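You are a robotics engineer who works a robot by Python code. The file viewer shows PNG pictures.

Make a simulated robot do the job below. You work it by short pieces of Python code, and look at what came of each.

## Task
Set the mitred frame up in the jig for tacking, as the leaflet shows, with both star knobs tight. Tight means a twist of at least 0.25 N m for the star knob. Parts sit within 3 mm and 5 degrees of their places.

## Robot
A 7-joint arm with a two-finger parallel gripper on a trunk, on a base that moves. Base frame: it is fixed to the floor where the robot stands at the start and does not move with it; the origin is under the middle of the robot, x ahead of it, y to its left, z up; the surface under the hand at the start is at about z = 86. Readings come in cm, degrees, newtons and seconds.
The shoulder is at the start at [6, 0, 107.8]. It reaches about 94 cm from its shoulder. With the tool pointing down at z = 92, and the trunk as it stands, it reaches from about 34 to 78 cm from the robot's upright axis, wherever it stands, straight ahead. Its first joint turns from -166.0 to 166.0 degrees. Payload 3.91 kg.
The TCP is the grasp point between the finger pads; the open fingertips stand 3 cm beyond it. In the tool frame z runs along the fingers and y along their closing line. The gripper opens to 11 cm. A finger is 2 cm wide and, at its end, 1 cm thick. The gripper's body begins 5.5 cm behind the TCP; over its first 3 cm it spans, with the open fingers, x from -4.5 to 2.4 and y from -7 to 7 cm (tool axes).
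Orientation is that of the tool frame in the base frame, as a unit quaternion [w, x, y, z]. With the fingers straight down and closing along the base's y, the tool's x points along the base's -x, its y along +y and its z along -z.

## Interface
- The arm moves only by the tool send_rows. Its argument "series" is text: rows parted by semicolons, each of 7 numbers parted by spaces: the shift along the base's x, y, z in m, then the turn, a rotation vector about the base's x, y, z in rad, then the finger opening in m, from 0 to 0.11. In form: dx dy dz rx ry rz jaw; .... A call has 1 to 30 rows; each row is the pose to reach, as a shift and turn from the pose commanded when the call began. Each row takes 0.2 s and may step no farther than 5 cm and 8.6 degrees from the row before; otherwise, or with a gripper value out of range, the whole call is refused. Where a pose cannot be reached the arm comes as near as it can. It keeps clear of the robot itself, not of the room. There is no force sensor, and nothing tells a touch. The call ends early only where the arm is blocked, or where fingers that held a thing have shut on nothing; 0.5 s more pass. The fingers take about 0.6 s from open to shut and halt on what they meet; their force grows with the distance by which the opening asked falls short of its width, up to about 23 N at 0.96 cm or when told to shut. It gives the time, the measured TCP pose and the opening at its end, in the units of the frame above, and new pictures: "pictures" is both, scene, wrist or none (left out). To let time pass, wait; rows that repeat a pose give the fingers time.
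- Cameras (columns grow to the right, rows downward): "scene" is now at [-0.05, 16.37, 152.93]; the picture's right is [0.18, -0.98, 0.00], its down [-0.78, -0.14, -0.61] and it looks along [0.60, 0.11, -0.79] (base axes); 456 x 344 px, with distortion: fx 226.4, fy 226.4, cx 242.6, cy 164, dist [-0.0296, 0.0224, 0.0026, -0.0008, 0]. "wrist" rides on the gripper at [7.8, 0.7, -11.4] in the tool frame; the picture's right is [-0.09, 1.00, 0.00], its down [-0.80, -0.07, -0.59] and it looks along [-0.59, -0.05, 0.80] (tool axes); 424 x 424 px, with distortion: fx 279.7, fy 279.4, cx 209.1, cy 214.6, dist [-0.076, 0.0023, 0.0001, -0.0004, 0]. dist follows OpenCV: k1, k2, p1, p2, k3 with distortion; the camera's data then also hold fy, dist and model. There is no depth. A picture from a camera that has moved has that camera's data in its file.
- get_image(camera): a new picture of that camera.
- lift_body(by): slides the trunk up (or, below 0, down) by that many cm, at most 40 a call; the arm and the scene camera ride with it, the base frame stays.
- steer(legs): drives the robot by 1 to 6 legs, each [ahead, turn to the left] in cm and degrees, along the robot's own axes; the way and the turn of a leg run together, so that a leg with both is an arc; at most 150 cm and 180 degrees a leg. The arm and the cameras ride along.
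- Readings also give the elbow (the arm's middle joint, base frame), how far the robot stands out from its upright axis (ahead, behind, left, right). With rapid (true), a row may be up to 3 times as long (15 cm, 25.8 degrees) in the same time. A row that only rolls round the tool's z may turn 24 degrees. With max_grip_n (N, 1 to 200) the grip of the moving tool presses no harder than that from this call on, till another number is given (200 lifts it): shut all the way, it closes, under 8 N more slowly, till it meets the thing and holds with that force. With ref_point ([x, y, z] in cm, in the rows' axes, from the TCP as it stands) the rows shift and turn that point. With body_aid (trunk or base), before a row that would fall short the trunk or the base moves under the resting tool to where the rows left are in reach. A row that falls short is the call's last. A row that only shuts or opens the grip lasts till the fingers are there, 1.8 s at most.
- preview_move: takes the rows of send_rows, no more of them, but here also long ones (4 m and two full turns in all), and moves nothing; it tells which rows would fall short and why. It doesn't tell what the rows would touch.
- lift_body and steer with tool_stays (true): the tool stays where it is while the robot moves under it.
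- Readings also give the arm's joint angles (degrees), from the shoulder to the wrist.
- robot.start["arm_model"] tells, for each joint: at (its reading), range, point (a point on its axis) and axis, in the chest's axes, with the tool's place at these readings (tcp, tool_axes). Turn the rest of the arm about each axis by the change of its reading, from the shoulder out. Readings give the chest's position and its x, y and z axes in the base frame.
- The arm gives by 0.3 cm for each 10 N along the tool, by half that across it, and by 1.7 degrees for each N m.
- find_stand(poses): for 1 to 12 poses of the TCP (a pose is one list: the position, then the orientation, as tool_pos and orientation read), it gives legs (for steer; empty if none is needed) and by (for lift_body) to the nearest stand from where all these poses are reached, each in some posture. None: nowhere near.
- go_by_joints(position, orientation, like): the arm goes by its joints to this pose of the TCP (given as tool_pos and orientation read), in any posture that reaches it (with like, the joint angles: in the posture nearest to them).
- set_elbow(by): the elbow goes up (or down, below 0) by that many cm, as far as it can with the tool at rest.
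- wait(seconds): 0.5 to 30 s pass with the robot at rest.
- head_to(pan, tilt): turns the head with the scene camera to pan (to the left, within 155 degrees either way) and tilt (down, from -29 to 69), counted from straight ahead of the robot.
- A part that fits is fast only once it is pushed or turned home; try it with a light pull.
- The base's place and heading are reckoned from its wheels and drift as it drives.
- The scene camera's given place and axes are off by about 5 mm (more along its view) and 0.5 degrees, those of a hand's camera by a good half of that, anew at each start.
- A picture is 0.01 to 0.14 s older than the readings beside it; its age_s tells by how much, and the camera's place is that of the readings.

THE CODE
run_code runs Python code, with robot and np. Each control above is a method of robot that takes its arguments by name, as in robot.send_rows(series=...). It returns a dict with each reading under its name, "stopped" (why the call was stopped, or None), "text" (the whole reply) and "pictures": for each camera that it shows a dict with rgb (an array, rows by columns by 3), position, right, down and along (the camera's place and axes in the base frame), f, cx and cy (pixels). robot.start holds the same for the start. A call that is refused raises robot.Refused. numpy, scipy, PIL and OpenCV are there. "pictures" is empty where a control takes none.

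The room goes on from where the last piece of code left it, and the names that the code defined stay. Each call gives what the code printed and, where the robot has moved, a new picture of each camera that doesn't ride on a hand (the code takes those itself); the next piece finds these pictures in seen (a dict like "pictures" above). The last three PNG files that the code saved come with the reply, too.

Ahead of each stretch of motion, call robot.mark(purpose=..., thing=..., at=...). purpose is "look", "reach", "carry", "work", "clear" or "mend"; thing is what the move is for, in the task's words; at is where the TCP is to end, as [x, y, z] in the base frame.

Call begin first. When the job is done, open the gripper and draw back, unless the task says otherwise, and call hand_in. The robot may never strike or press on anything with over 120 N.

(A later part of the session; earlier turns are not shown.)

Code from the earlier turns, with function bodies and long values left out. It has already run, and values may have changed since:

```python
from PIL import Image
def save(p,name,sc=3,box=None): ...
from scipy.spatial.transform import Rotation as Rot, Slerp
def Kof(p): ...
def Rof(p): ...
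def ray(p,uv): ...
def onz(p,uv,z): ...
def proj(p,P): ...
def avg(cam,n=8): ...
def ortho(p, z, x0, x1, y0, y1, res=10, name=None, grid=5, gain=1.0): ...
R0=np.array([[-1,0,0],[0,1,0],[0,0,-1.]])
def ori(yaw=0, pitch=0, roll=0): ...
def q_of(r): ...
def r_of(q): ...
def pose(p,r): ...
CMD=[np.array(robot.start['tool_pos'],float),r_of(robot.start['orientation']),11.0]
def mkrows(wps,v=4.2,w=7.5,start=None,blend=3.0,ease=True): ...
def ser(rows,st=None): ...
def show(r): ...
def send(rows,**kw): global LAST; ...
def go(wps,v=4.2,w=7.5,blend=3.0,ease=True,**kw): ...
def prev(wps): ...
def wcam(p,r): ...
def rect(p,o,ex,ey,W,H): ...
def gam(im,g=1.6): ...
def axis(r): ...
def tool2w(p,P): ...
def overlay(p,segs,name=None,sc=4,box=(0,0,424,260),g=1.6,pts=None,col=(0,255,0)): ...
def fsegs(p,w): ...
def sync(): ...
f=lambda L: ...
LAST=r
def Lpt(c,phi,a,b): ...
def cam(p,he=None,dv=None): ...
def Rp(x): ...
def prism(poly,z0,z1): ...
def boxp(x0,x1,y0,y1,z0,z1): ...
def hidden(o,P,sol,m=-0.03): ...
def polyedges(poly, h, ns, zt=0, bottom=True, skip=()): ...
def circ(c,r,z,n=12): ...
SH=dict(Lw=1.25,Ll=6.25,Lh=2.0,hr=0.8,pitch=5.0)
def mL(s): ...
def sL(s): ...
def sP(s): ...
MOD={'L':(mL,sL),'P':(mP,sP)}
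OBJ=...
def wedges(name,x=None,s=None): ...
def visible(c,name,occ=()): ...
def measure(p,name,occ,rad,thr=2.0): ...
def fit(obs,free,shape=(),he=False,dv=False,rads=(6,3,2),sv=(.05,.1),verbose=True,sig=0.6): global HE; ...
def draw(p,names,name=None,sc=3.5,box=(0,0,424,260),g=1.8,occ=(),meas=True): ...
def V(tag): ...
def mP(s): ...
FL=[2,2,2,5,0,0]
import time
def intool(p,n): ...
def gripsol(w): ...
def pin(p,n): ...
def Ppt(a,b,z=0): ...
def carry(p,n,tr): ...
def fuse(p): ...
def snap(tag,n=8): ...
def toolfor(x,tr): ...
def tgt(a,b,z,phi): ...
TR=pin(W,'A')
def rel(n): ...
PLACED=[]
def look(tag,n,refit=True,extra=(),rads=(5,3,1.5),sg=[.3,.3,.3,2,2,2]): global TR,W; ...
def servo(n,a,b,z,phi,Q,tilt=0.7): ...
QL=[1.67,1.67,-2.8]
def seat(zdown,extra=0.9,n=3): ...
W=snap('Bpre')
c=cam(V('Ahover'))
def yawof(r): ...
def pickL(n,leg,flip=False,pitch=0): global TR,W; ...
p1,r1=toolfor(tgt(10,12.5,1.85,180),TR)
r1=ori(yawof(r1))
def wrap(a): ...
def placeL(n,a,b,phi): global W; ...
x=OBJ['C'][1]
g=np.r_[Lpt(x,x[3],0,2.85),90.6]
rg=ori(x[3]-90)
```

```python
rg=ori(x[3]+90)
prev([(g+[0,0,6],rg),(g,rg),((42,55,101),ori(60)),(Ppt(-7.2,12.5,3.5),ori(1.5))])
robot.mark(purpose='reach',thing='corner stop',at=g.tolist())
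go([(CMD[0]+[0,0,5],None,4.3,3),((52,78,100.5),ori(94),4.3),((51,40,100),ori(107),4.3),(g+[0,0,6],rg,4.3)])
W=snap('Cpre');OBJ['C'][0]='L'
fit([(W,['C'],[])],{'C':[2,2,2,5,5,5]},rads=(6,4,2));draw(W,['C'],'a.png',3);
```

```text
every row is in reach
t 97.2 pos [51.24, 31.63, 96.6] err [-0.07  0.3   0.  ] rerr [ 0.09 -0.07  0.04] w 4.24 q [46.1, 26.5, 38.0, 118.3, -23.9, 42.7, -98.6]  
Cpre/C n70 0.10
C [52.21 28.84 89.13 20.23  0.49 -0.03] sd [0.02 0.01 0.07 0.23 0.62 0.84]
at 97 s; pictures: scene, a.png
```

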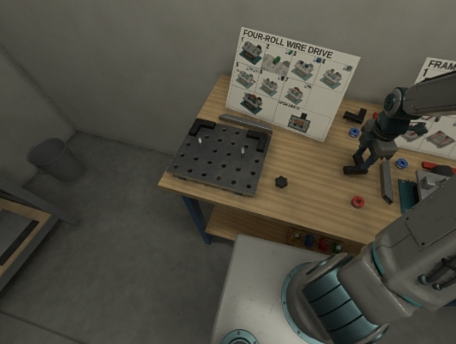

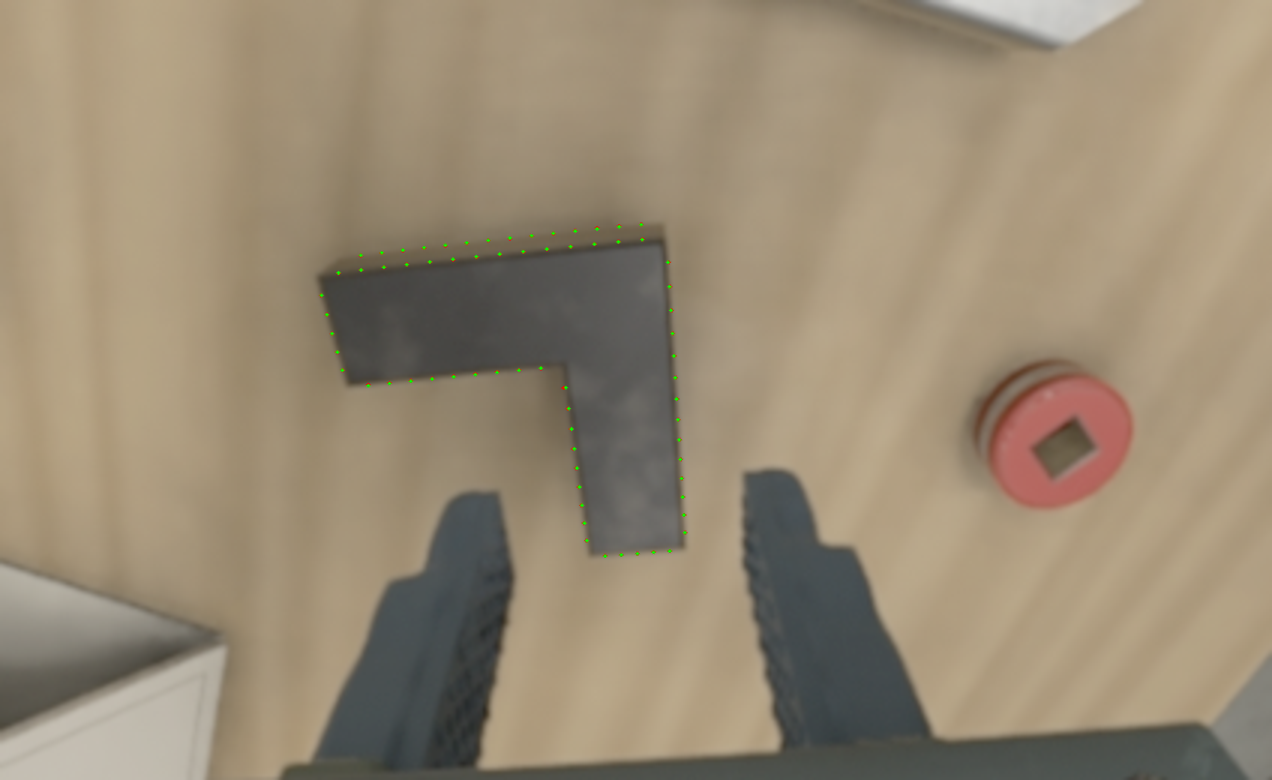

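```python
pickL('C',2,True)
p1,r1=toolfor(tgt(-10,12.5,1.87,-90),TR);r1=ori(yawof(r1));print(p1,yawof(r1))
robot.mark(purpose='carry',thing='corner stop',at=p1.tolist())
go([(CMD[0]+[0,0,3],None,0,2),((48,42,100),ori(92),0,3.5),((37,80,101.5),ori(12),0,4),(p1+[0,-1,6],r1,0,3),(p1+[0,0,2.8],r1,0,1.4)],blend=4)
look('Chover','C');draw(W,['C','P'],'a.png',3,occ=PLACED);
```

```text
t 98.8 pos [51.15, 31.55, 90.53] err [-0.07  0.03 -0.09] rerr [-0.07 -0.09  0.23] w 4.24 q [41.2, 33.0, 32.3, 120.2, -30.6, 34.8, -93.4]  
in tool [ 2.95 -0.13  1.37] [-90.28  -0.13   0.1 ]
t 99.6 pos [51.18, 31.57, 90.52] err [-0.04  0.05 -0.1 ] rerr [-0.07 -0.09  0.29] w 2.46 q [41.2, 33.0, 32.2, 120.2, -30.7, 34.8, -93.4]  
in tool [ 2.97 -0.04  1.35] [-90.07  -0.12   0.18]
[35.83 88.39 92.8 ] 1.642219156992785
t 105.1 pos [35.93, 88.45, 95.66] err [0.1  0.06 0.06] rerr [-0.11 -0.23  0.31] w 2.46 q [-41.3, 40.4, 23.0, 90.6, -18.8, 52.8, 73.2]  
 shift in hand [ 0.01  0.02 -0.02] [0.65 0.33 0.07]
 dv [-0.    0.01  0.03 -0.02 -0.01  0.01] n 63
 by grip [ -9.89  12.53   4.68 -89.65   0.06  -0.36]  seen [ -9.89  12.54   4.71 -89.72  -0.6   -0.06]
at 105 s; pictures: scene, a.png
```

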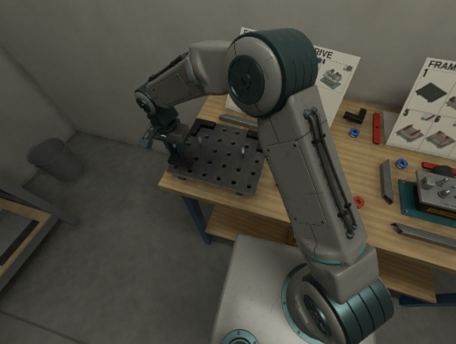

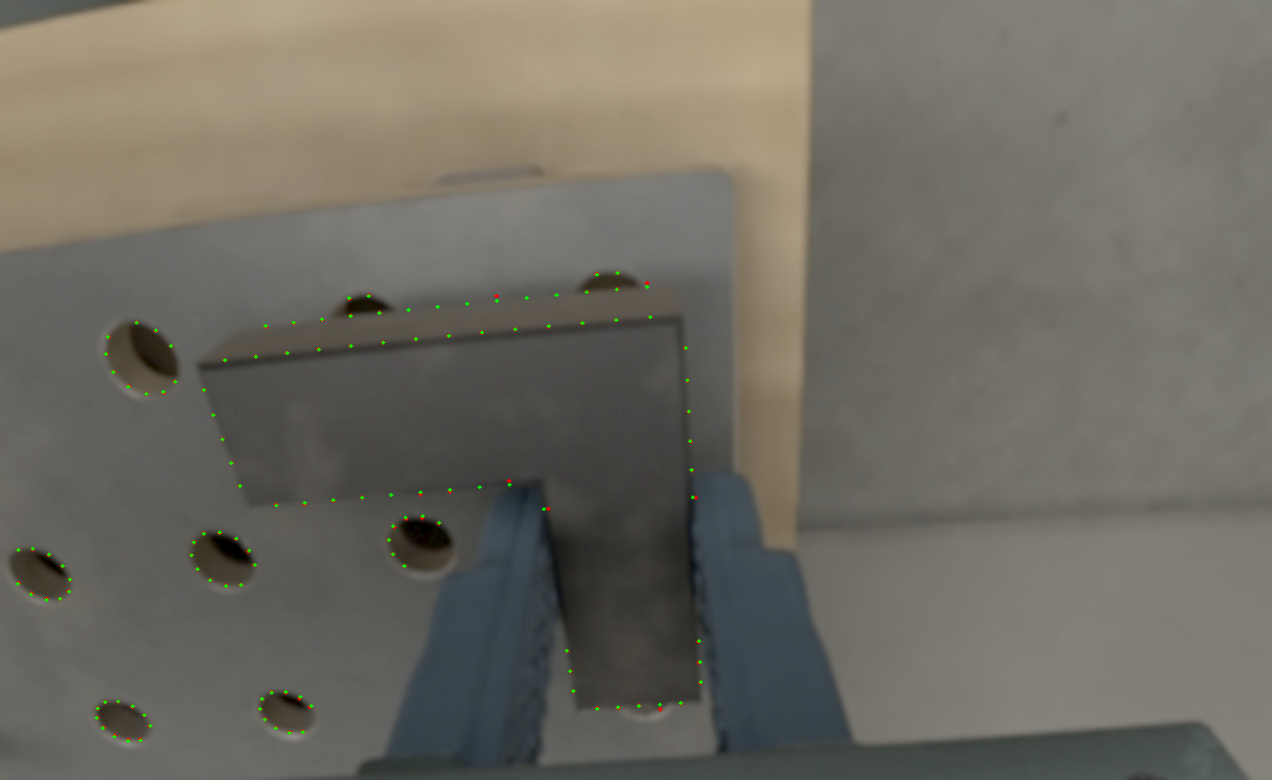

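```python
placeL('C',-10,12.5,-90)
x=OBJ['D'][1];g=np.r_[Lpt(x,x[3],2.85,0),90.6]
robot.mark(purpose='reach',thing='corner stop',at=g.tolist())
go([(CMD[0]+[0,0,5],None,4.3,3),((38,80,100.5),ori(0),4.3),((52,36,101),ori(-8),4.3),((62,30.5,100),ori(-9),4.3)])
W=snap('Dway');S4=avg('scene',8)
draw(W,['D'],'a.png',3);save(S4,'b.png',3)
ortho(W,86.3,55,92,10,50,25,'c.png',5,1.3);
prev([(g+[0,0,6],ori(-9)),(g,ori(-9))]);
```

```text
t 106.6 pos [35.91, 88.36, 93.81] err [0.18 0.02 0.21] rerr [-0.19 -0.26  0.2 ] w 2.46 q [-41.7, 41.9, 22.3, 91.3, -19.1, 50.9, 74.0]  
 shift in hand [ 0.    0.01 -0.02] [0.72 0.13 0.08]
 dv [-0.06  0.04 -0.04  0.01  0.02  0.  ] n 44
 by grip [-10.04  12.48   2.86 -90.18  -0.03  -0.02]  seen [-10.04  12.49   2.87 -90.26  -0.75   0.09]
t 108.1 pos [35.79, 88.31, 92.89] err [ 0.06 -0.03  0.17] rerr [-0.08 -0.14  0.2 ] w 2.46 q [-41.9, 42.5, 21.9, 91.9, -19.2, 49.4, 74.0]  
 shift in hand [-0.01  0.02  0.03] [ 1.45 -0.21  0.22]
 dv [-0.    0.04 -0.04  0.02  0.    0.01] n 29
 by grip [-10.04  12.47   1.91 -90.13   0.14  -0.03]  seen [-10.03  12.5    1.88 -90.35  -1.3   -0.27]
t 108.7 pos [35.76, 88.23, 92.65] err [ 0.03 -0.11 -0.07] rerr [ 0.04 -0.14  0.2 ] w 4.28 q [-41.9, 42.5, 21.8, 92.1, -19.3, 49.1, 74.1]  
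t 113.7 pos [61.99, 30.7, 100.28] err [-0.01  0.2   0.28] rerr [0.01 0.11 0.4 ] w 4.28 q [21.6, 32.0, 11.1, 94.2, -7.2, 54.7, 5.1]  
every row is in reach
at 114 s; pictures: scene, a.png, b.png, c.png
```

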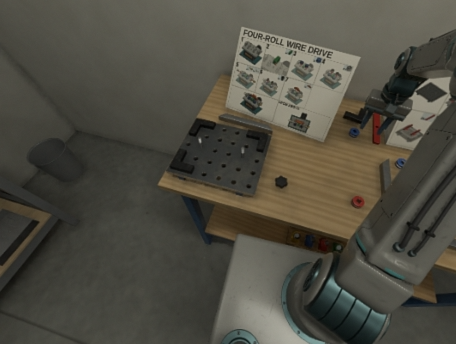

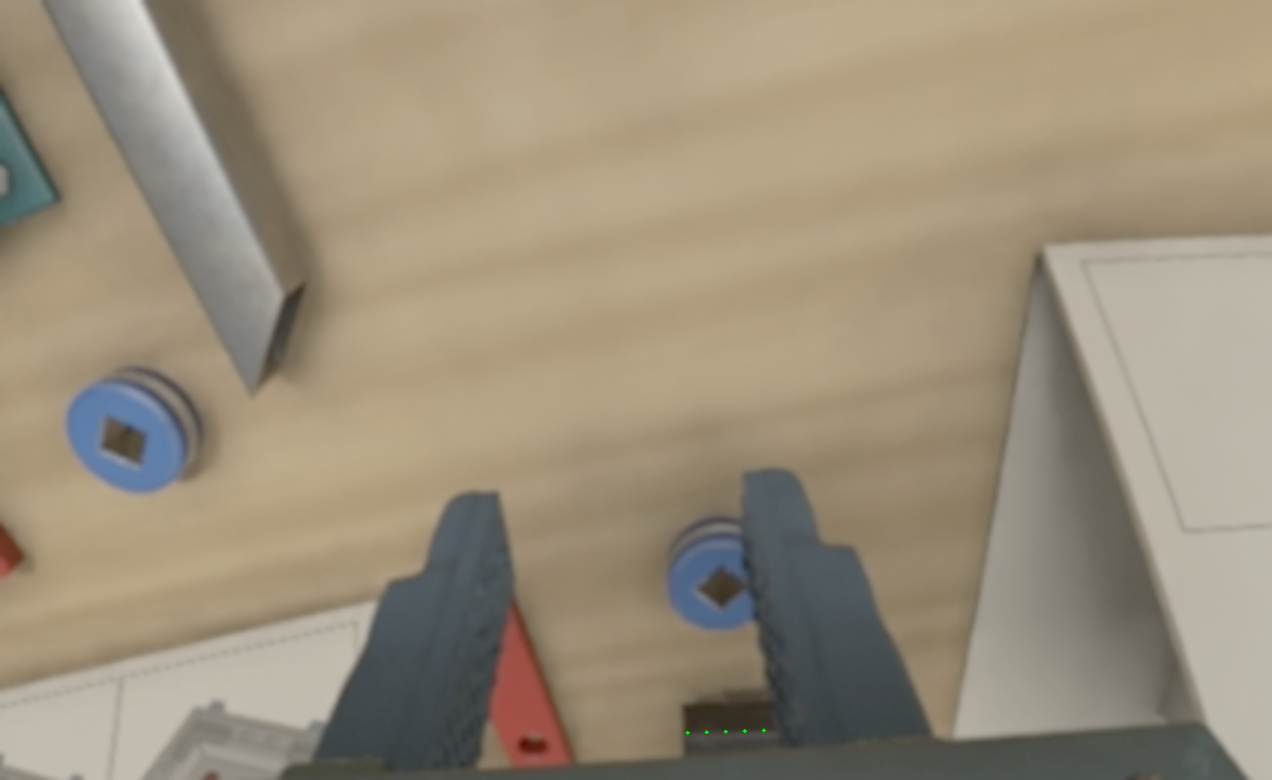

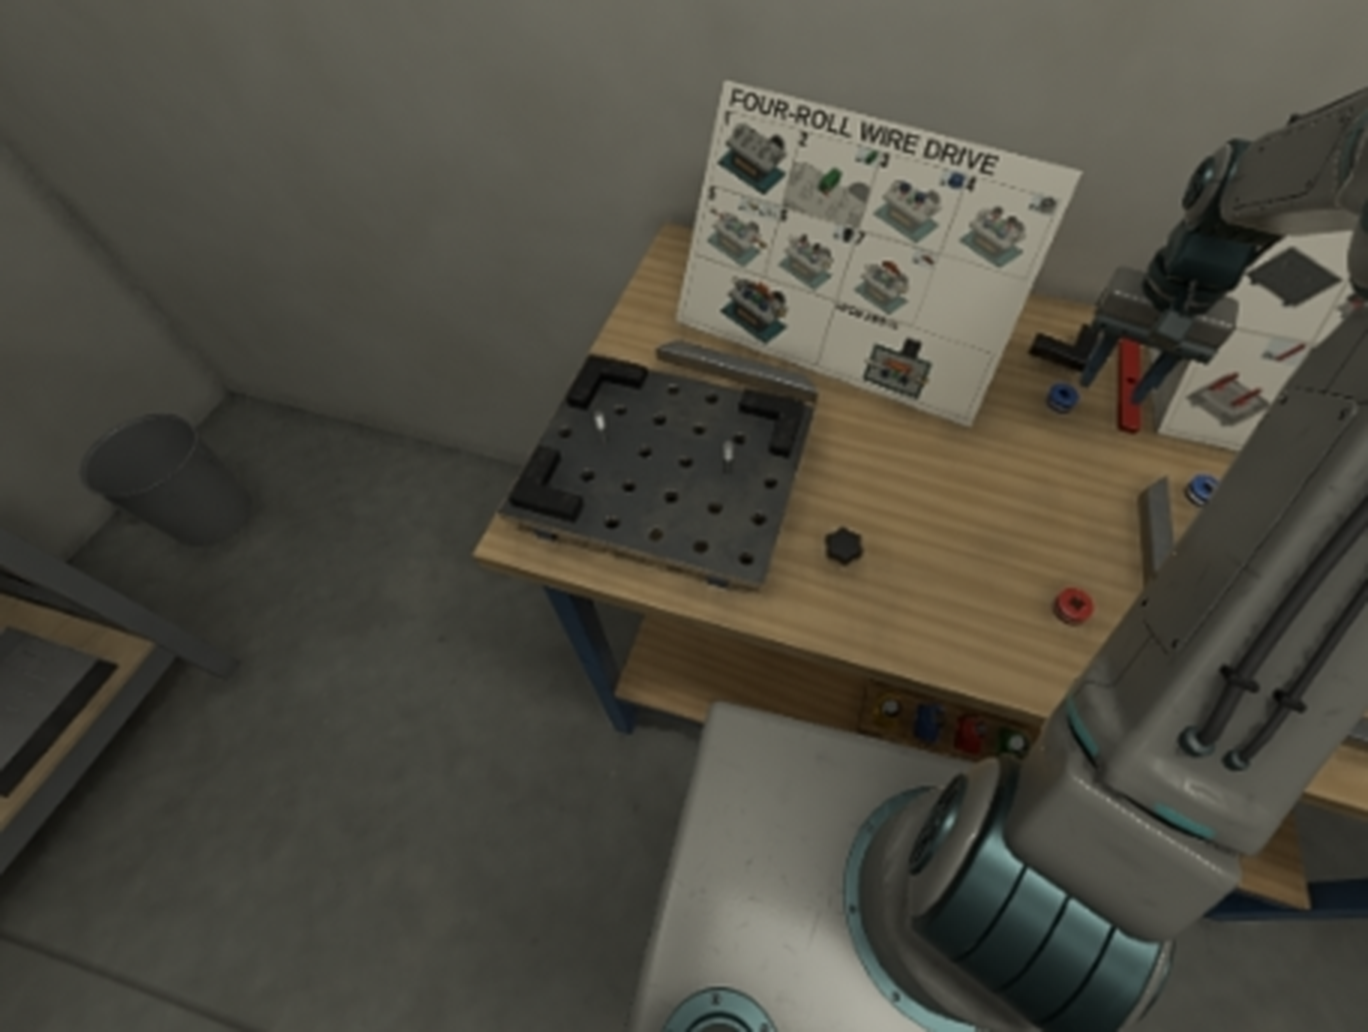

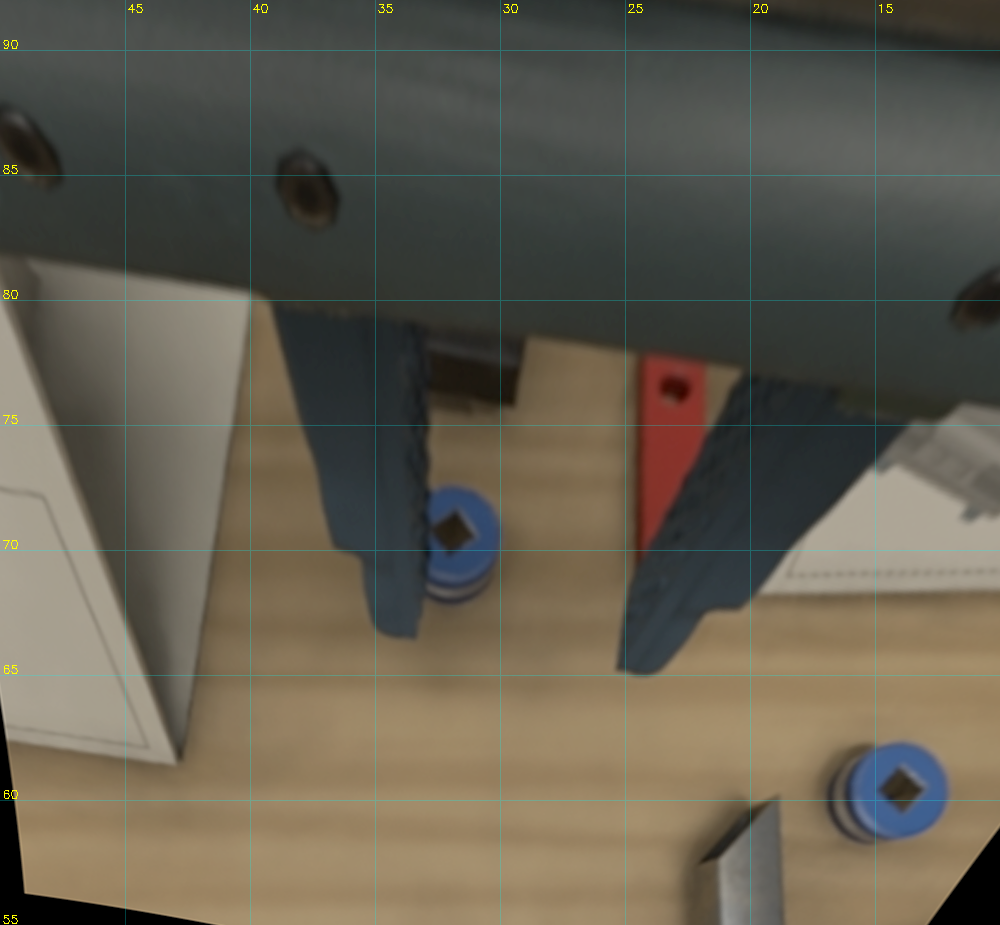

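```python
go([((77.8,30.0,96.6),ori(-9),4.3)],v=3.3)
W=snap('Dpre');OBJ['D'][0]='L'
fit([(W,['D'],[])],{'D':FL},rads=(9,5,2));draw(W,['D'],'a.png',3);save(avg('scene',6),'b.png',6,(300,30,456,170))
ortho(cam(W),86.8,64,90,14,44,30,'c.png',1,1.3);
```

```text
t 115.6 pos [77.92, 30.06, 96.63] err [0.12 0.06 0.03] rerr [0.13 0.22 0.4 ] w 4.28 q [15.4, 60.9, 9.3, 45.4, -8.4, 74.5, 4.5]  
Dpre/D n70 0.11
D [ 76.45  30.43  89.17 -11.31   0.     0.  ] sd [0.02 0.01 0.04 0.16]
at 116 s; pictures: scene, a.png, b.png, c.png
```

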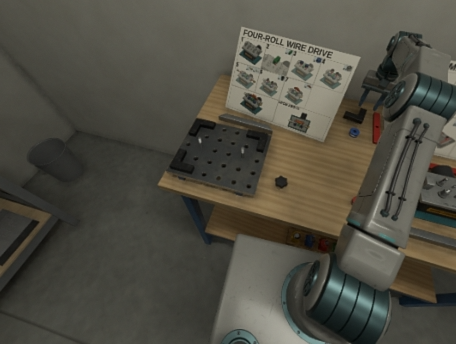

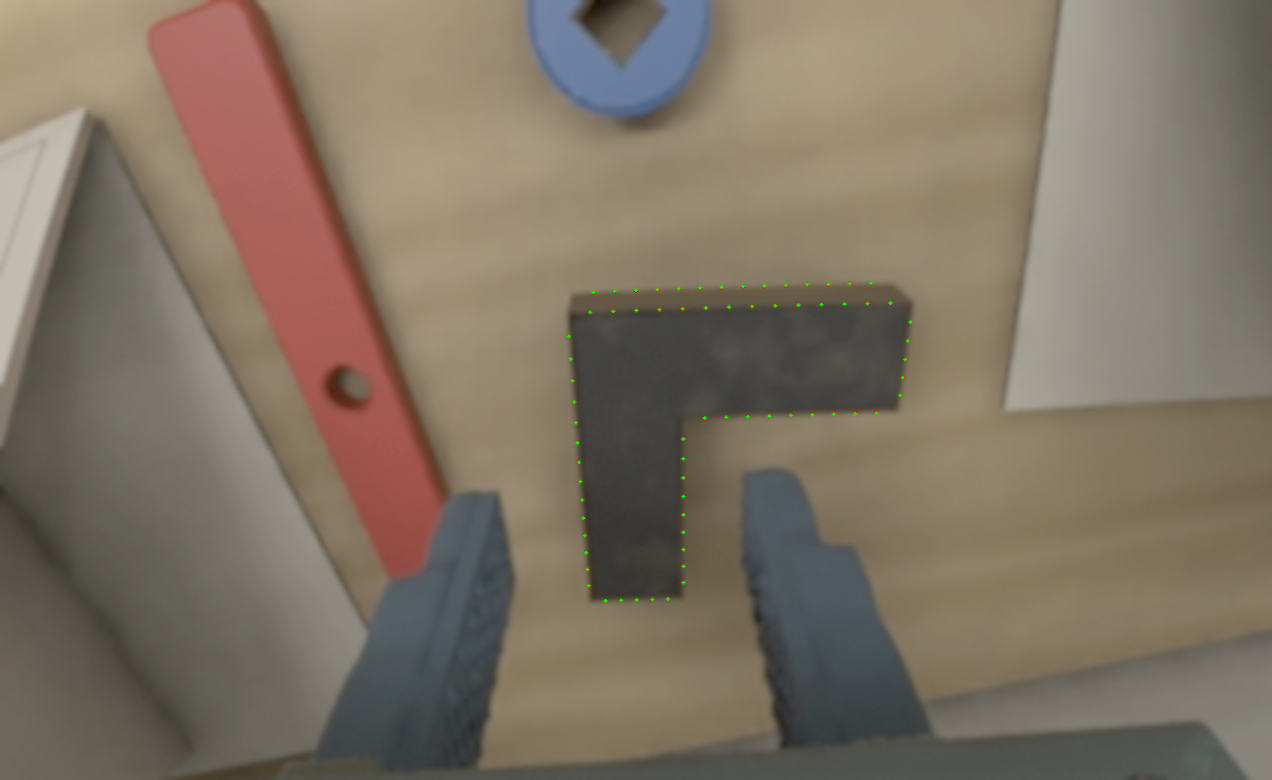

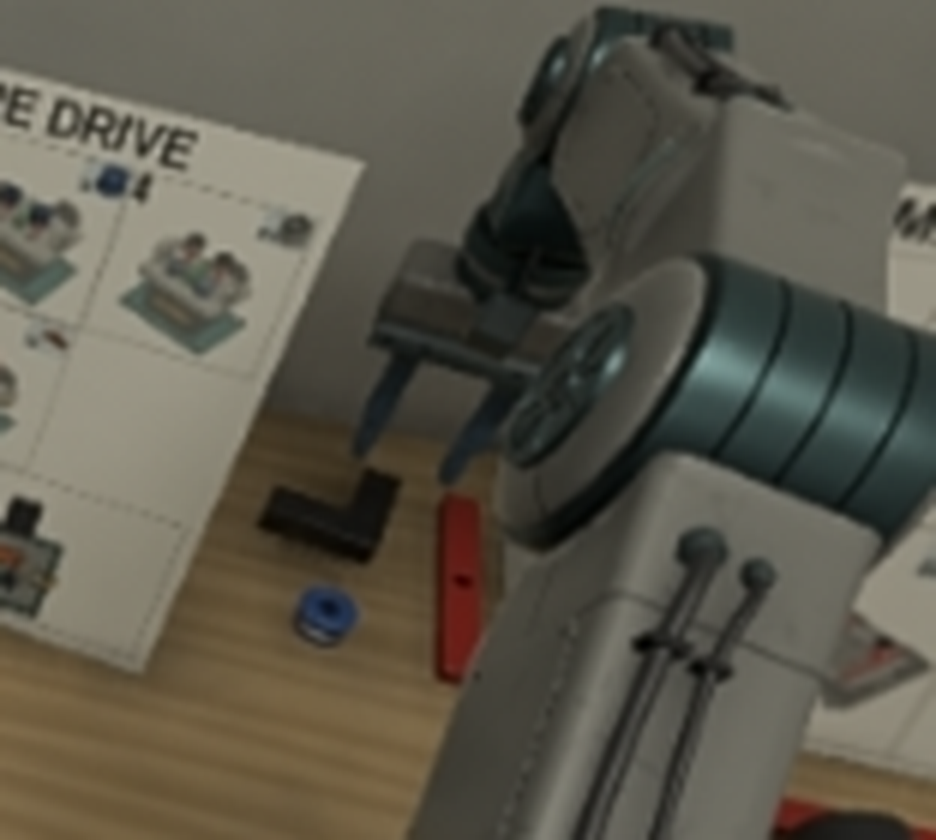

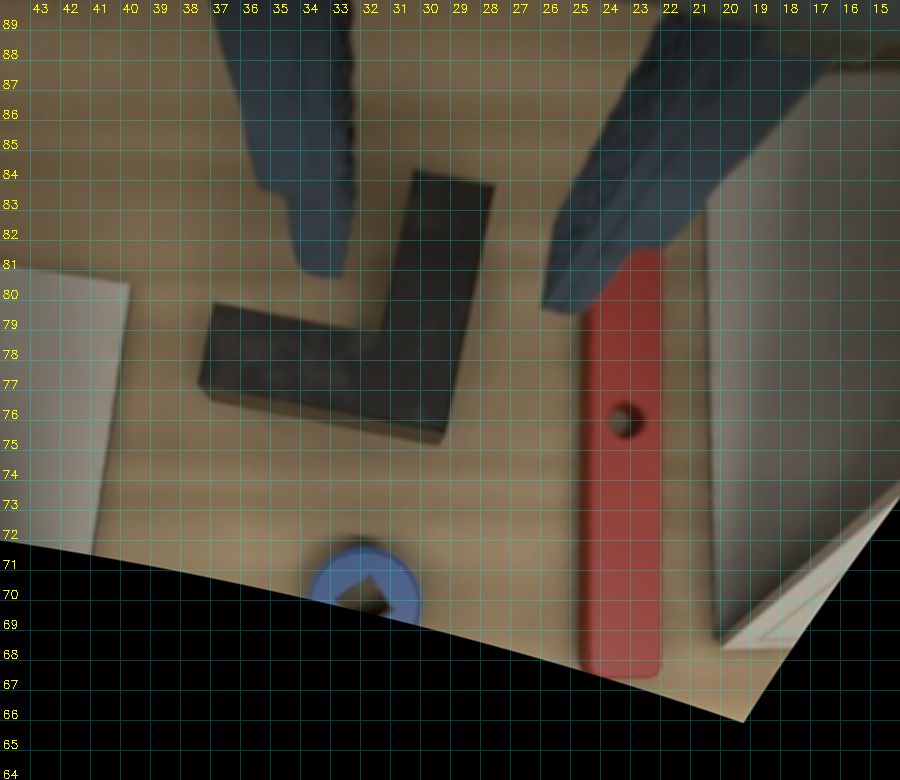

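```python
pickL('D',1,True)
p1,r1=toolfor(tgt(-10,-12.5,1.87,0),TR);r1=ori(yawof(r1));print(p1,yawof(r1))
robot.mark(purpose='carry',thing='corner stop',at=p1.tolist())
go([(CMD[0]+[-.3,0,4],None,0,2),((72,30.5,97),ori(-9),0,3),((58,32.5,98.5),ori(-6),0,3.8),(p1+[1,-3,6],r1,0,3.8),(p1+[0,0,2.8],r1,0,1.4)],blend=4)
look('Dhover','D');draw(W,['D','P'],'a.png',3,occ=PLACED);
```

```text
t 117.1 pos [79.32, 29.97, 90.58] err [ 0.08  0.1  -0.04] rerr [0.13 0.1  0.17] w 4.28 q [14.7, 67.9, 8.4, 40.8, -8.1, 71.8, 6.5]  
in tool [ 2.92 -0.05  1.45] [-0.2  -0.09 -0.12]
t 117.8 pos [79.34, 29.96, 90.54] err [ 0.1   0.09 -0.08] rerr [0.13 0.1  0.17] w 2.47 q [14.7, 67.9, 8.4, 40.8, -8.1, 71.8, 6.5]  
in tool [ 2.93 -0.02  1.44] [-0.1  -0.16 -0.02]
[36.48 63.38 92.88] 1.6737797766312559
t 122.9 pos [36.52, 63.53, 95.62] err [ 0.04  0.15 -0.06] rerr [ 0.12 -0.23 -0.07] w 2.47 q [-16.9, 17.5, 22.4, 130.1, -11.8, 34.0, 50.9]  
 shift in hand [ 0.02 -0.01 -0.06] [-0.18  0.34 -0.  ]
 dv [ 0.06 -0.04 -0.03 -0.01 -0.01 -0.01] n 59
 by grip [ -9.87 -12.36   4.54  -0.04   0.13  -0.3 ]  seen [ -9.89 -12.37   4.59  -0.03   0.29   0.05]
at 123 s; pictures: scene, a.png
```

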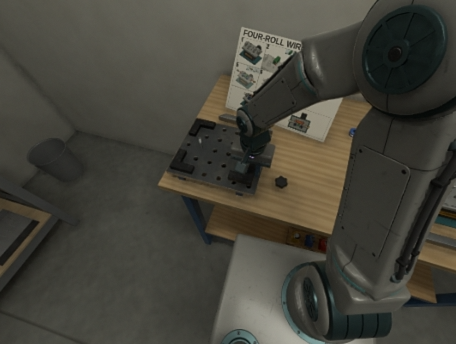

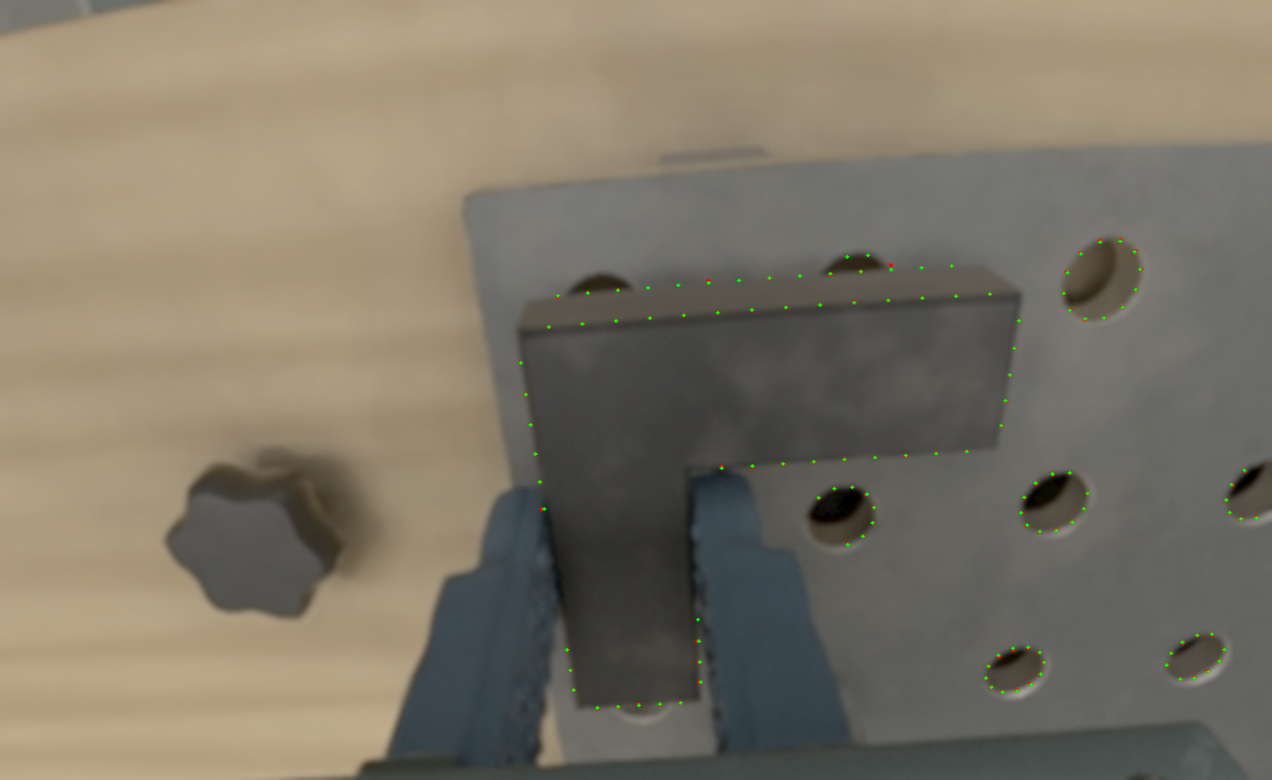

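```python
placeL('D',-10,-12.5,0)
SH.update(TL=11.2,TS=8.7,Tw=1.25)
def mT(key):
    def m(s):
        l=s[key];w=s['Tw'];poly=[(-l+2*w,-w),(l-2*w,-w),(l,w),(-l,w)]
        return np.vstack([polyedges(poly,0,[0,8,0,8],bottom=False)[[1,2,3,4,5,6,9,10,11,12,13,14]],polyedges(poly,0,[18,0,22,0],zt=-0.25,bottom=False)])
    def so(s):
        l=s[key];w=s['Tw'];return [prism([(-l+2*w,-w),(l-2*w,-w),(l,w),(-l,w)],-2.5,-0.2),prism([(-l+2*w-.25,-w+.25),(l-2*w+.25,-w+.25),(l-.25,w-.25),(-l+.25,w-.25)],-2.5,0)]
    return m,so
MOD['TL']=mT('TL');MOD['TS']=mT('TS')
OBJ['T2']=['TL',np.array([60.9,72.7,88.4,88.3,0,0])]
fit([(V('T2left'),['T2'],[])],{'T2':[1,1,.3,3,0,0]},rads=(6,3,2))
x=OBJ['T2'][1];g=np.r_[x[:2],89.4];rg=ori(x[3])
robot.mark(purpose='reach',thing='long mitred tube',at=g.tolist())
go([(CMD[0]+[0,0,5.5],None,4.3,3),((42,65,101),ori(25),4.3),(g+[-1,1,11],rg,4.3)])
W=snap('T2pre3')
fit([(W,['P'],PLACED)],{},dv=True,rads=(4,2),sv=(.05,.06))
fit([(V('T2left'),['T2'],[]),(W,['T2'],[])],{'T2':[1,1,.3,3,0,0]},shape=['TL','Tw'],rads=(5,3,2))
draw(W,['T2','P'],'a.png',3,occ=PLACED);draw(V('T2left'),['T2'],'b.png',3);
```

```text
t 124.2 pos [36.41, 63.25, 93.92] err [0.06 0.02 0.09] rerr [-0.03  0.02 -0.11] w 2.47 q [-18.0, 19.6, 21.2, 131.0, -13.4, 31.5, 52.4]  
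 shift in hand [ 0.01 -0.01 -0.04] [-0.38  0.23 -0.11]
 dv [ 0.06  0.06  0.02  0.01 -0.    0.  ] n 48
 by grip [-10.08 -12.57   2.86  -0.11  -0.13   0.03]  seen [-10.09 -12.58   2.91   0.     0.24   0.27]
t 125.6 pos [36.46, 63.33, 92.9] err [0.11 0.1  0.19] rerr [ 0.09  0.02 -0.11] w 2.47 q [-18.8, 20.9, 20.4, 131.3, -14.2, 29.8, 53.1]  
 shift in hand [ 0.   -0.02  0.  ] [-1.11 -0.15 -0.28]
 dv [ 0.02 -0.02 -0.01 -0.01 -0.01 -0.  ] n 31
 by grip [-10.02 -12.54   1.87  -0.03  -0.02   0.06]  seen [-10.02 -12.56   1.86   0.25   1.1   -0.05]
t 126.5 pos [36.22, 63.27, 92.85] err [-0.13  0.04  0.14] rerr [ 0.09  0.02 -0.11] w 4.31 q [-19.0, 21.1, 20.2, 131.5, -14.4, 29.5, 53.4]  
T2left/T2 n48 0.24
T2 [61.27 74.05 87.61 87.86  0.    0.  ] sd [0.01 0.06 0.06 0.12]
t 130.0 pos [60.28, 75.2, 100.58] err [0.01 0.15 0.18] rerr [-0.08 -0.08  0.2 ] w 4.31 q [-11.0, 49.3, 36.4, 70.2, -28.9, 69.3, -35.9]  
T2pre3/P n94 0.17
  dv T2pre3 [ 0.06 -0.03 -0.02 -0.   -0.02 -0.01]
T2left/T2 n47 0.24 | T2pre3/T2 n41 0.19
T2 [61.12 73.32 88.56 87.86  0.    0.  ] sd [0.01 0.07 0.13 0.08]
{'TL': 10.617, 'Tw': 1.139} [0.06 0.01]
at 130 s; pictures: scene, a.png, b.png
```

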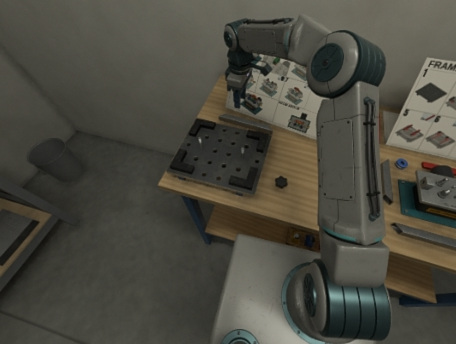

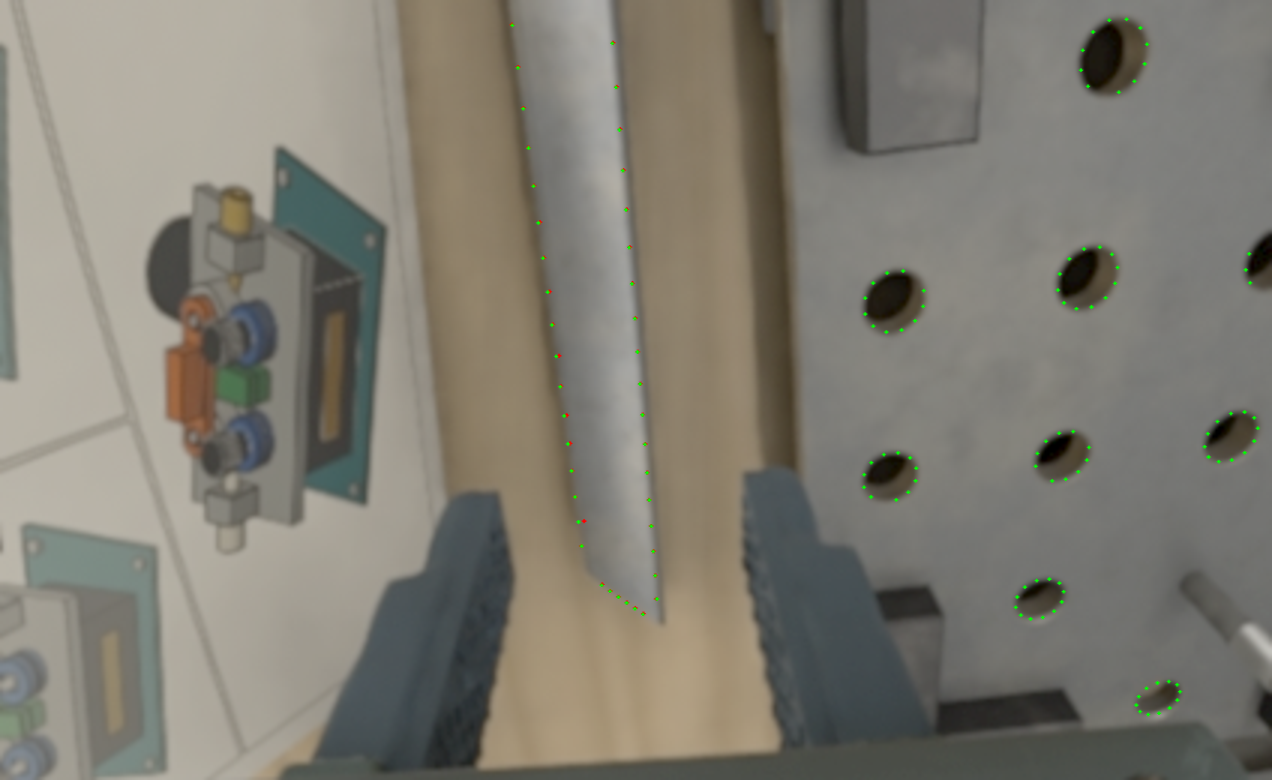

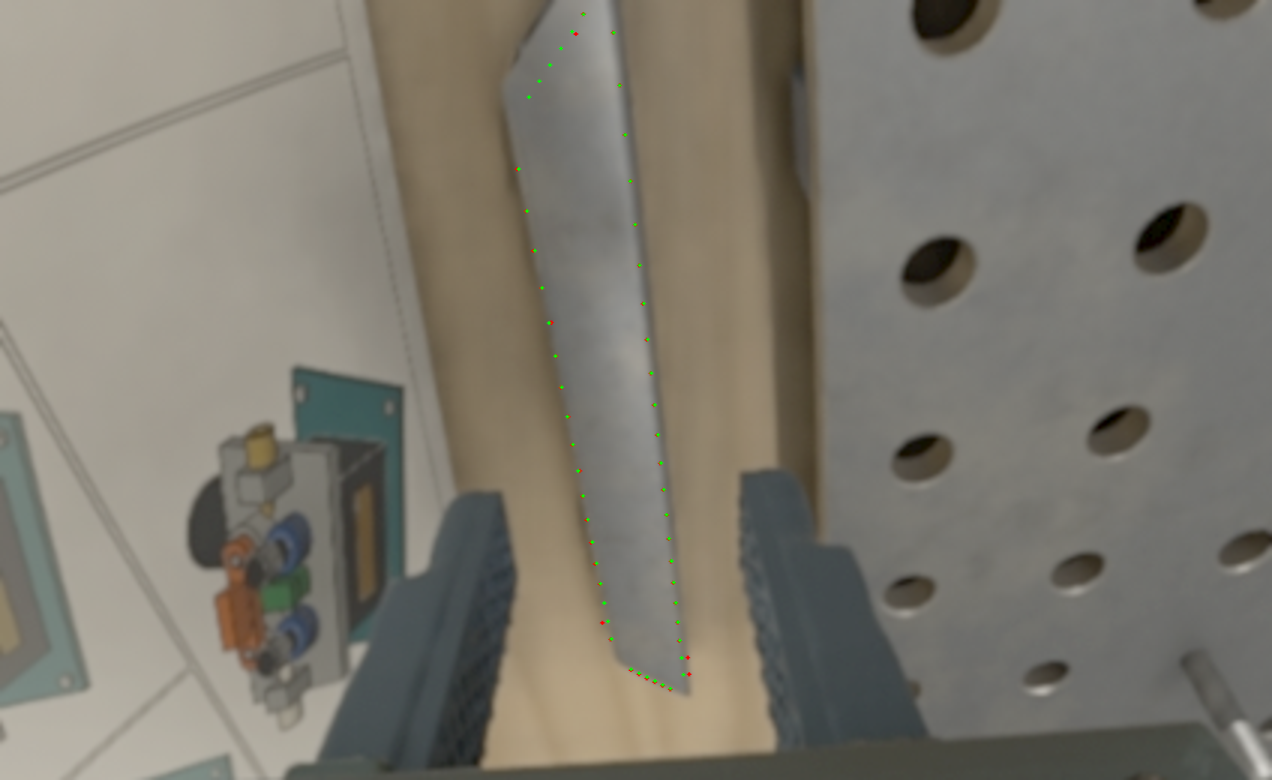

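```python
def heldmask(p,n,tr):
    OBJ['h'+p['tag']]=[OBJ[n][0],None];carry(p,'h'+p['tag'],tr);return 'h'+p['tag']
def trof(t,yaw): return np.array(t),Rot.from_matrix(R0).inv()*Rot.from_euler('z',yaw,degrees=True)
TRS={'A':trof([-2.92,-.03,1.67],90),'B':trof([-2.76,-.04,1.51],90),'C':trof([2.97,-.04,1.35],-90),'D':trof([2.93,-.02,1.44],0)}
OBS=[(V('T2hover'),['P'],[]),(V('T2left'),['P'],[]),(V('T2pre3'),['P'],PLACED)]
for i,n in enumerate('ABCD'):
    for t in ('hover','in'):
        p=V(n+t);OBS.append((p,['P'],[heldmask(p,n,TRS[n])]+list('ABCD'[:i])))
t0=time.time();fit(OBS,{'P':FL},shape=['hr','hr2'],he=True,dv=True,rads=(2,),sv=(.04,.06));print(time.time()-t0)
ims=[ortho(cam(V(t)),88.4,58.5,64,60,86,60,None,1,1.5) for t in('T2left','T2pre3','T2down','Bhover')]
Image.fromarray(np.vstack(ims)).save('a.png')
```

```text
T2hover/P n95 0.23 | T2left/P n87 0.27 | T2pre3/P n94 0.17 | Ahover/P n64 0.17 | Ain/P n49 0.27 | Bhover/P n55 0.25 | Bin/P n43 0.40 | Chover/P n63 0.24 | Cin/P n46 0.16 | Dhover/P n63 0.21 | Din/P n48 0.17
P [43.16 76.06 89.67  1.45  0.    0.  ] sd [0.02 0.02 0.14 0.07]
{'hr': 0.787, 'hr2': 0.774} [0.   0.01]
HE [ 0.1   0.13  0.12 -0.25 -0.1  -0.04] [0.03 0.09 0.11 0.07 0.07 0.06]
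  dv T2hover [ 0.01 -0.   -0.03 -0.01 -0.02  0.01]
  dv T2left [-0.04 -0.    0.02  0.01  0.02 -0.  ]
  dv T2pre3 [ 0.05 -0.02 -0.01 -0.   -0.02 -0.02]
  dv Ahover [-0.02 -0.04 -0.   -0.01  0.   -0.01]
  dv Ain [ 0.01 -0.04  0.   -0.01 -0.01 -0.01]
  dv Bhover [ 0.01  0.02  0.01  0.01 -0.    0.01]
  dv Bin [-0.04 -0.    0.05  0.01  0.02  0.02]
  dv Chover [ 0.01  0.01  0.02 -0.01 -0.01  0.01]
  dv Cin [-0.05  0.04 -0.05  0.02  0.02 -0.01]
  dv Dhover [ 0.03 -0.03 -0.02 -0.02 -0.01 -0.  ]
  dv Din [ 0.02  0.06  0.02  0.02  0.   -0.  ]
1.445573091506958
at 130 s; pictures: a.png
```

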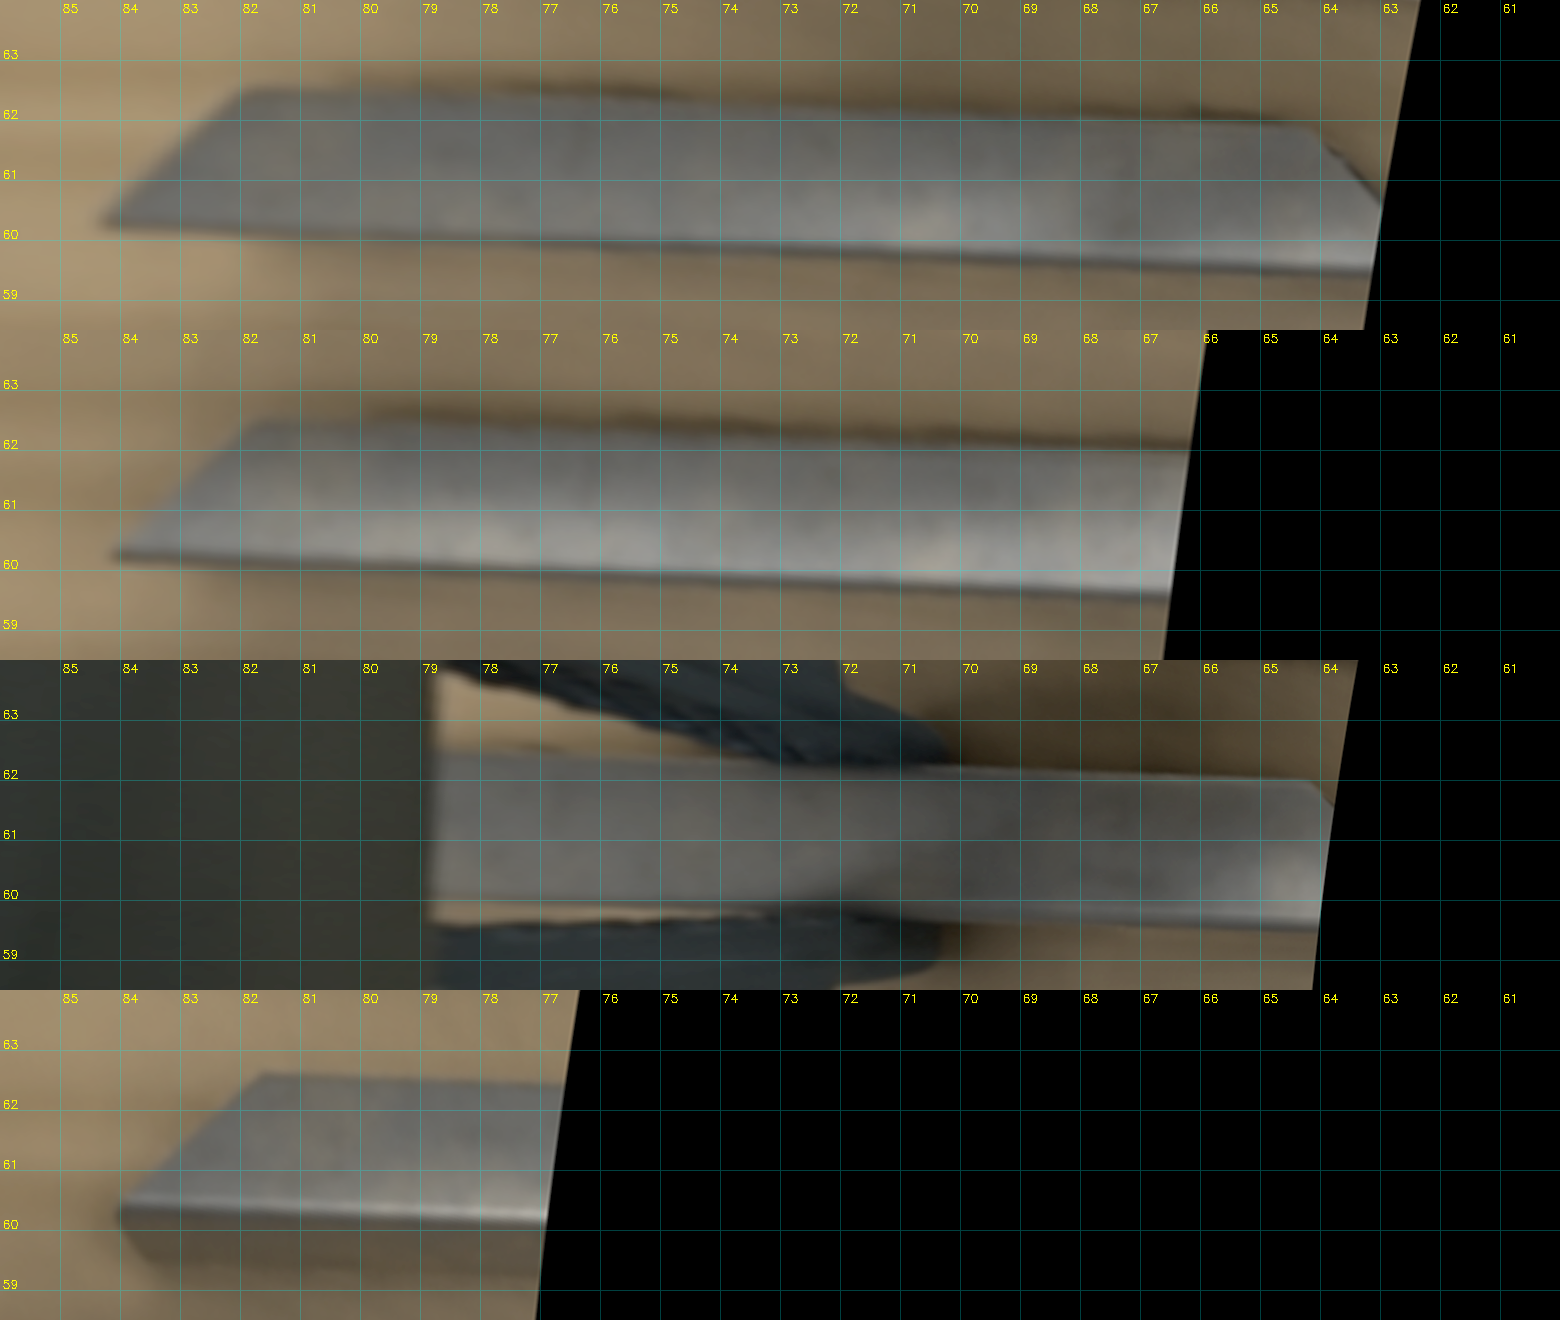

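```python
SH.update(TL=11.15,TS=8.65,Tw=1.2)
def mT(key):
    def m(s):
        l=s[key];w=1.25;poly=[(-l+2*w,-w),(l-2*w,-w),(l,w),(-l,w)]
        a=polyedges(poly,0,[0,14,0,14],bottom=False);a=a[np.abs(a[:,1])<0.95];b=polyedges(poly,0,[18,0,22,0],zt=-0.3,bottom=False);b[:,1]*=s['Tw']/w
        return np.vstack([a,b])
    def so(s):
        l=s[key];w=1.15;return [prism([(-l+2.4,-w),(l-2.4,-w),(l-.1,w),(-l+.1,w)],-2.5,-0.3),prism([(-l+2.15,-.9),(l-2.15,-.9),(l-.35,.9),(-l+.35,.9)],-2.5,0)]
    return m,so
MOD['TL']=mT('TL');MOD['TS']=mT('TS')
OBJ['T2'][1]=np.array([61.05,72.8,88.75,87.86,0,0])
fit([(V('T2left'),['T2'],[]),(V('T2pre3'),['T2'],[]),(V('Bhover'),['T2'],[])],{'T2':[1,1,.3,3,0,0]},shape=['TL','Tw'],rads=(2,1.5))
draw(V('T2left'),['T2'],'b.png',4,(120,0,300,260));
```

```text
T2left/T2 n54 0.20 | T2pre3/T2 n45 0.21 | Bhover/T2 n23 0.11
T2 [61.04 72.7  88.88 87.73  0.    0.  ] sd [0.01 0.02 0.04 0.07]
{'TL': 11.135, 'Tw': 1.128} [0.02 0.01]
at 130 s; pictures: b.png
```

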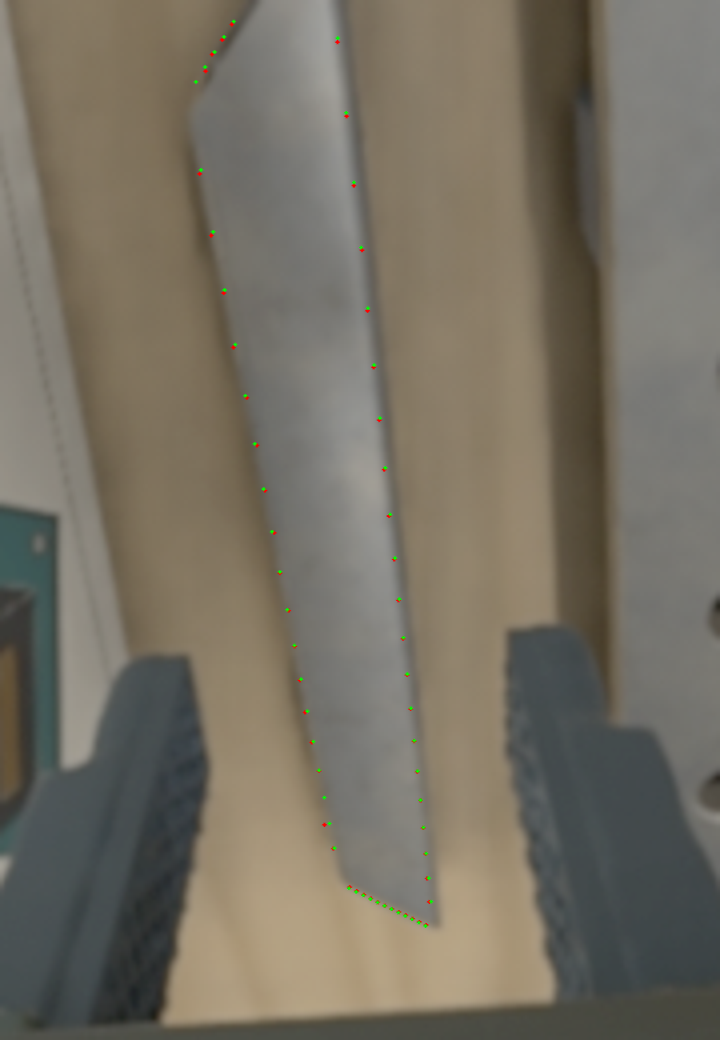

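```python
for n in 'BCD':
    p=V(n+'grip');k=heldmask(p,n,TRS[n]);fit([(p,[k],[])],{k:[1,1,1,5,.3,.3]},rads=(4,1.5),verbose=False);pin(p,k)
x=OBJ['T2'][1].copy();g=np.r_[Lpt(x,x[3],-1.2,0.03),89.75];rg=ori(x[3])
robot.mark(purpose='reach',thing='long mitred tube',at=g.tolist())
go([(g+[0,0,4],rg,4.1,2.6),(g+[0,0,1.5],rg,4.1,1.6),(g,rg,4.1,0.9)])
Wa=snap('T2at3');fit([(Wa,['P','A'],PLACED)],{},dv=True,rads=(4,2),sv=(.04,.06));pin(Wa,'T2')
send([(CMD[0],CMD[1],0)])
Wb=snap('T2grip3');fit([(Wb,['P','A'],PLACED)],{},dv=True,rads=(4,2),sv=(.04,.06));TR=pin(Wb,'T2')
draw(Wa,['T2','P','A'],'a.png',3,occ=PLACED);draw(Wb,['T2','P','A'],'b.png',3,occ=PLACED);
```

```text
in tool [-2.74 -0.01  1.42] [89.97  0.    0.14]
in tool [ 2.99 -0.    1.26] [-90.18  -0.06   0.08]
in tool [2.95 0.01 1.34] [-0.18 -0.09  0.01]
t 131.9 pos [60.89, 71.6, 89.83] err [-0.07  0.09  0.08] rerr [-0.   -0.16  0.16] w 4.31 q [-7.6, 55.0, 34.0, 78.5, -33.6, 56.5, -34.6]  
T2at3/P n12 0.14 | T2at3/A n8 0.26
  dv T2at3 [ 0.03 -0.01 -0.03  0.01 -0.01  0.01]
in tool [-1.08 -0.08  0.89] [-0.14 -0.06  0.1 ]
t 132.5 pos [60.89, 71.62, 89.82] err [-0.07  0.11  0.07] rerr [-0.   -0.16  0.16] w 2.44 q [-7.7, 55.0, 34.0, 78.5, -33.5, 56.5, -34.6]  
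T2grip3/P n12 0.13 | T2grip3/A n8 0.25
  dv T2grip3 [ 0.02 -0.02 -0.02  0.01 -0.01  0.01]
in tool [-1.07 -0.09  0.88] [-0.14 -0.06  0.09]
at 133 s; pictures: scene, a.png, b.png
```

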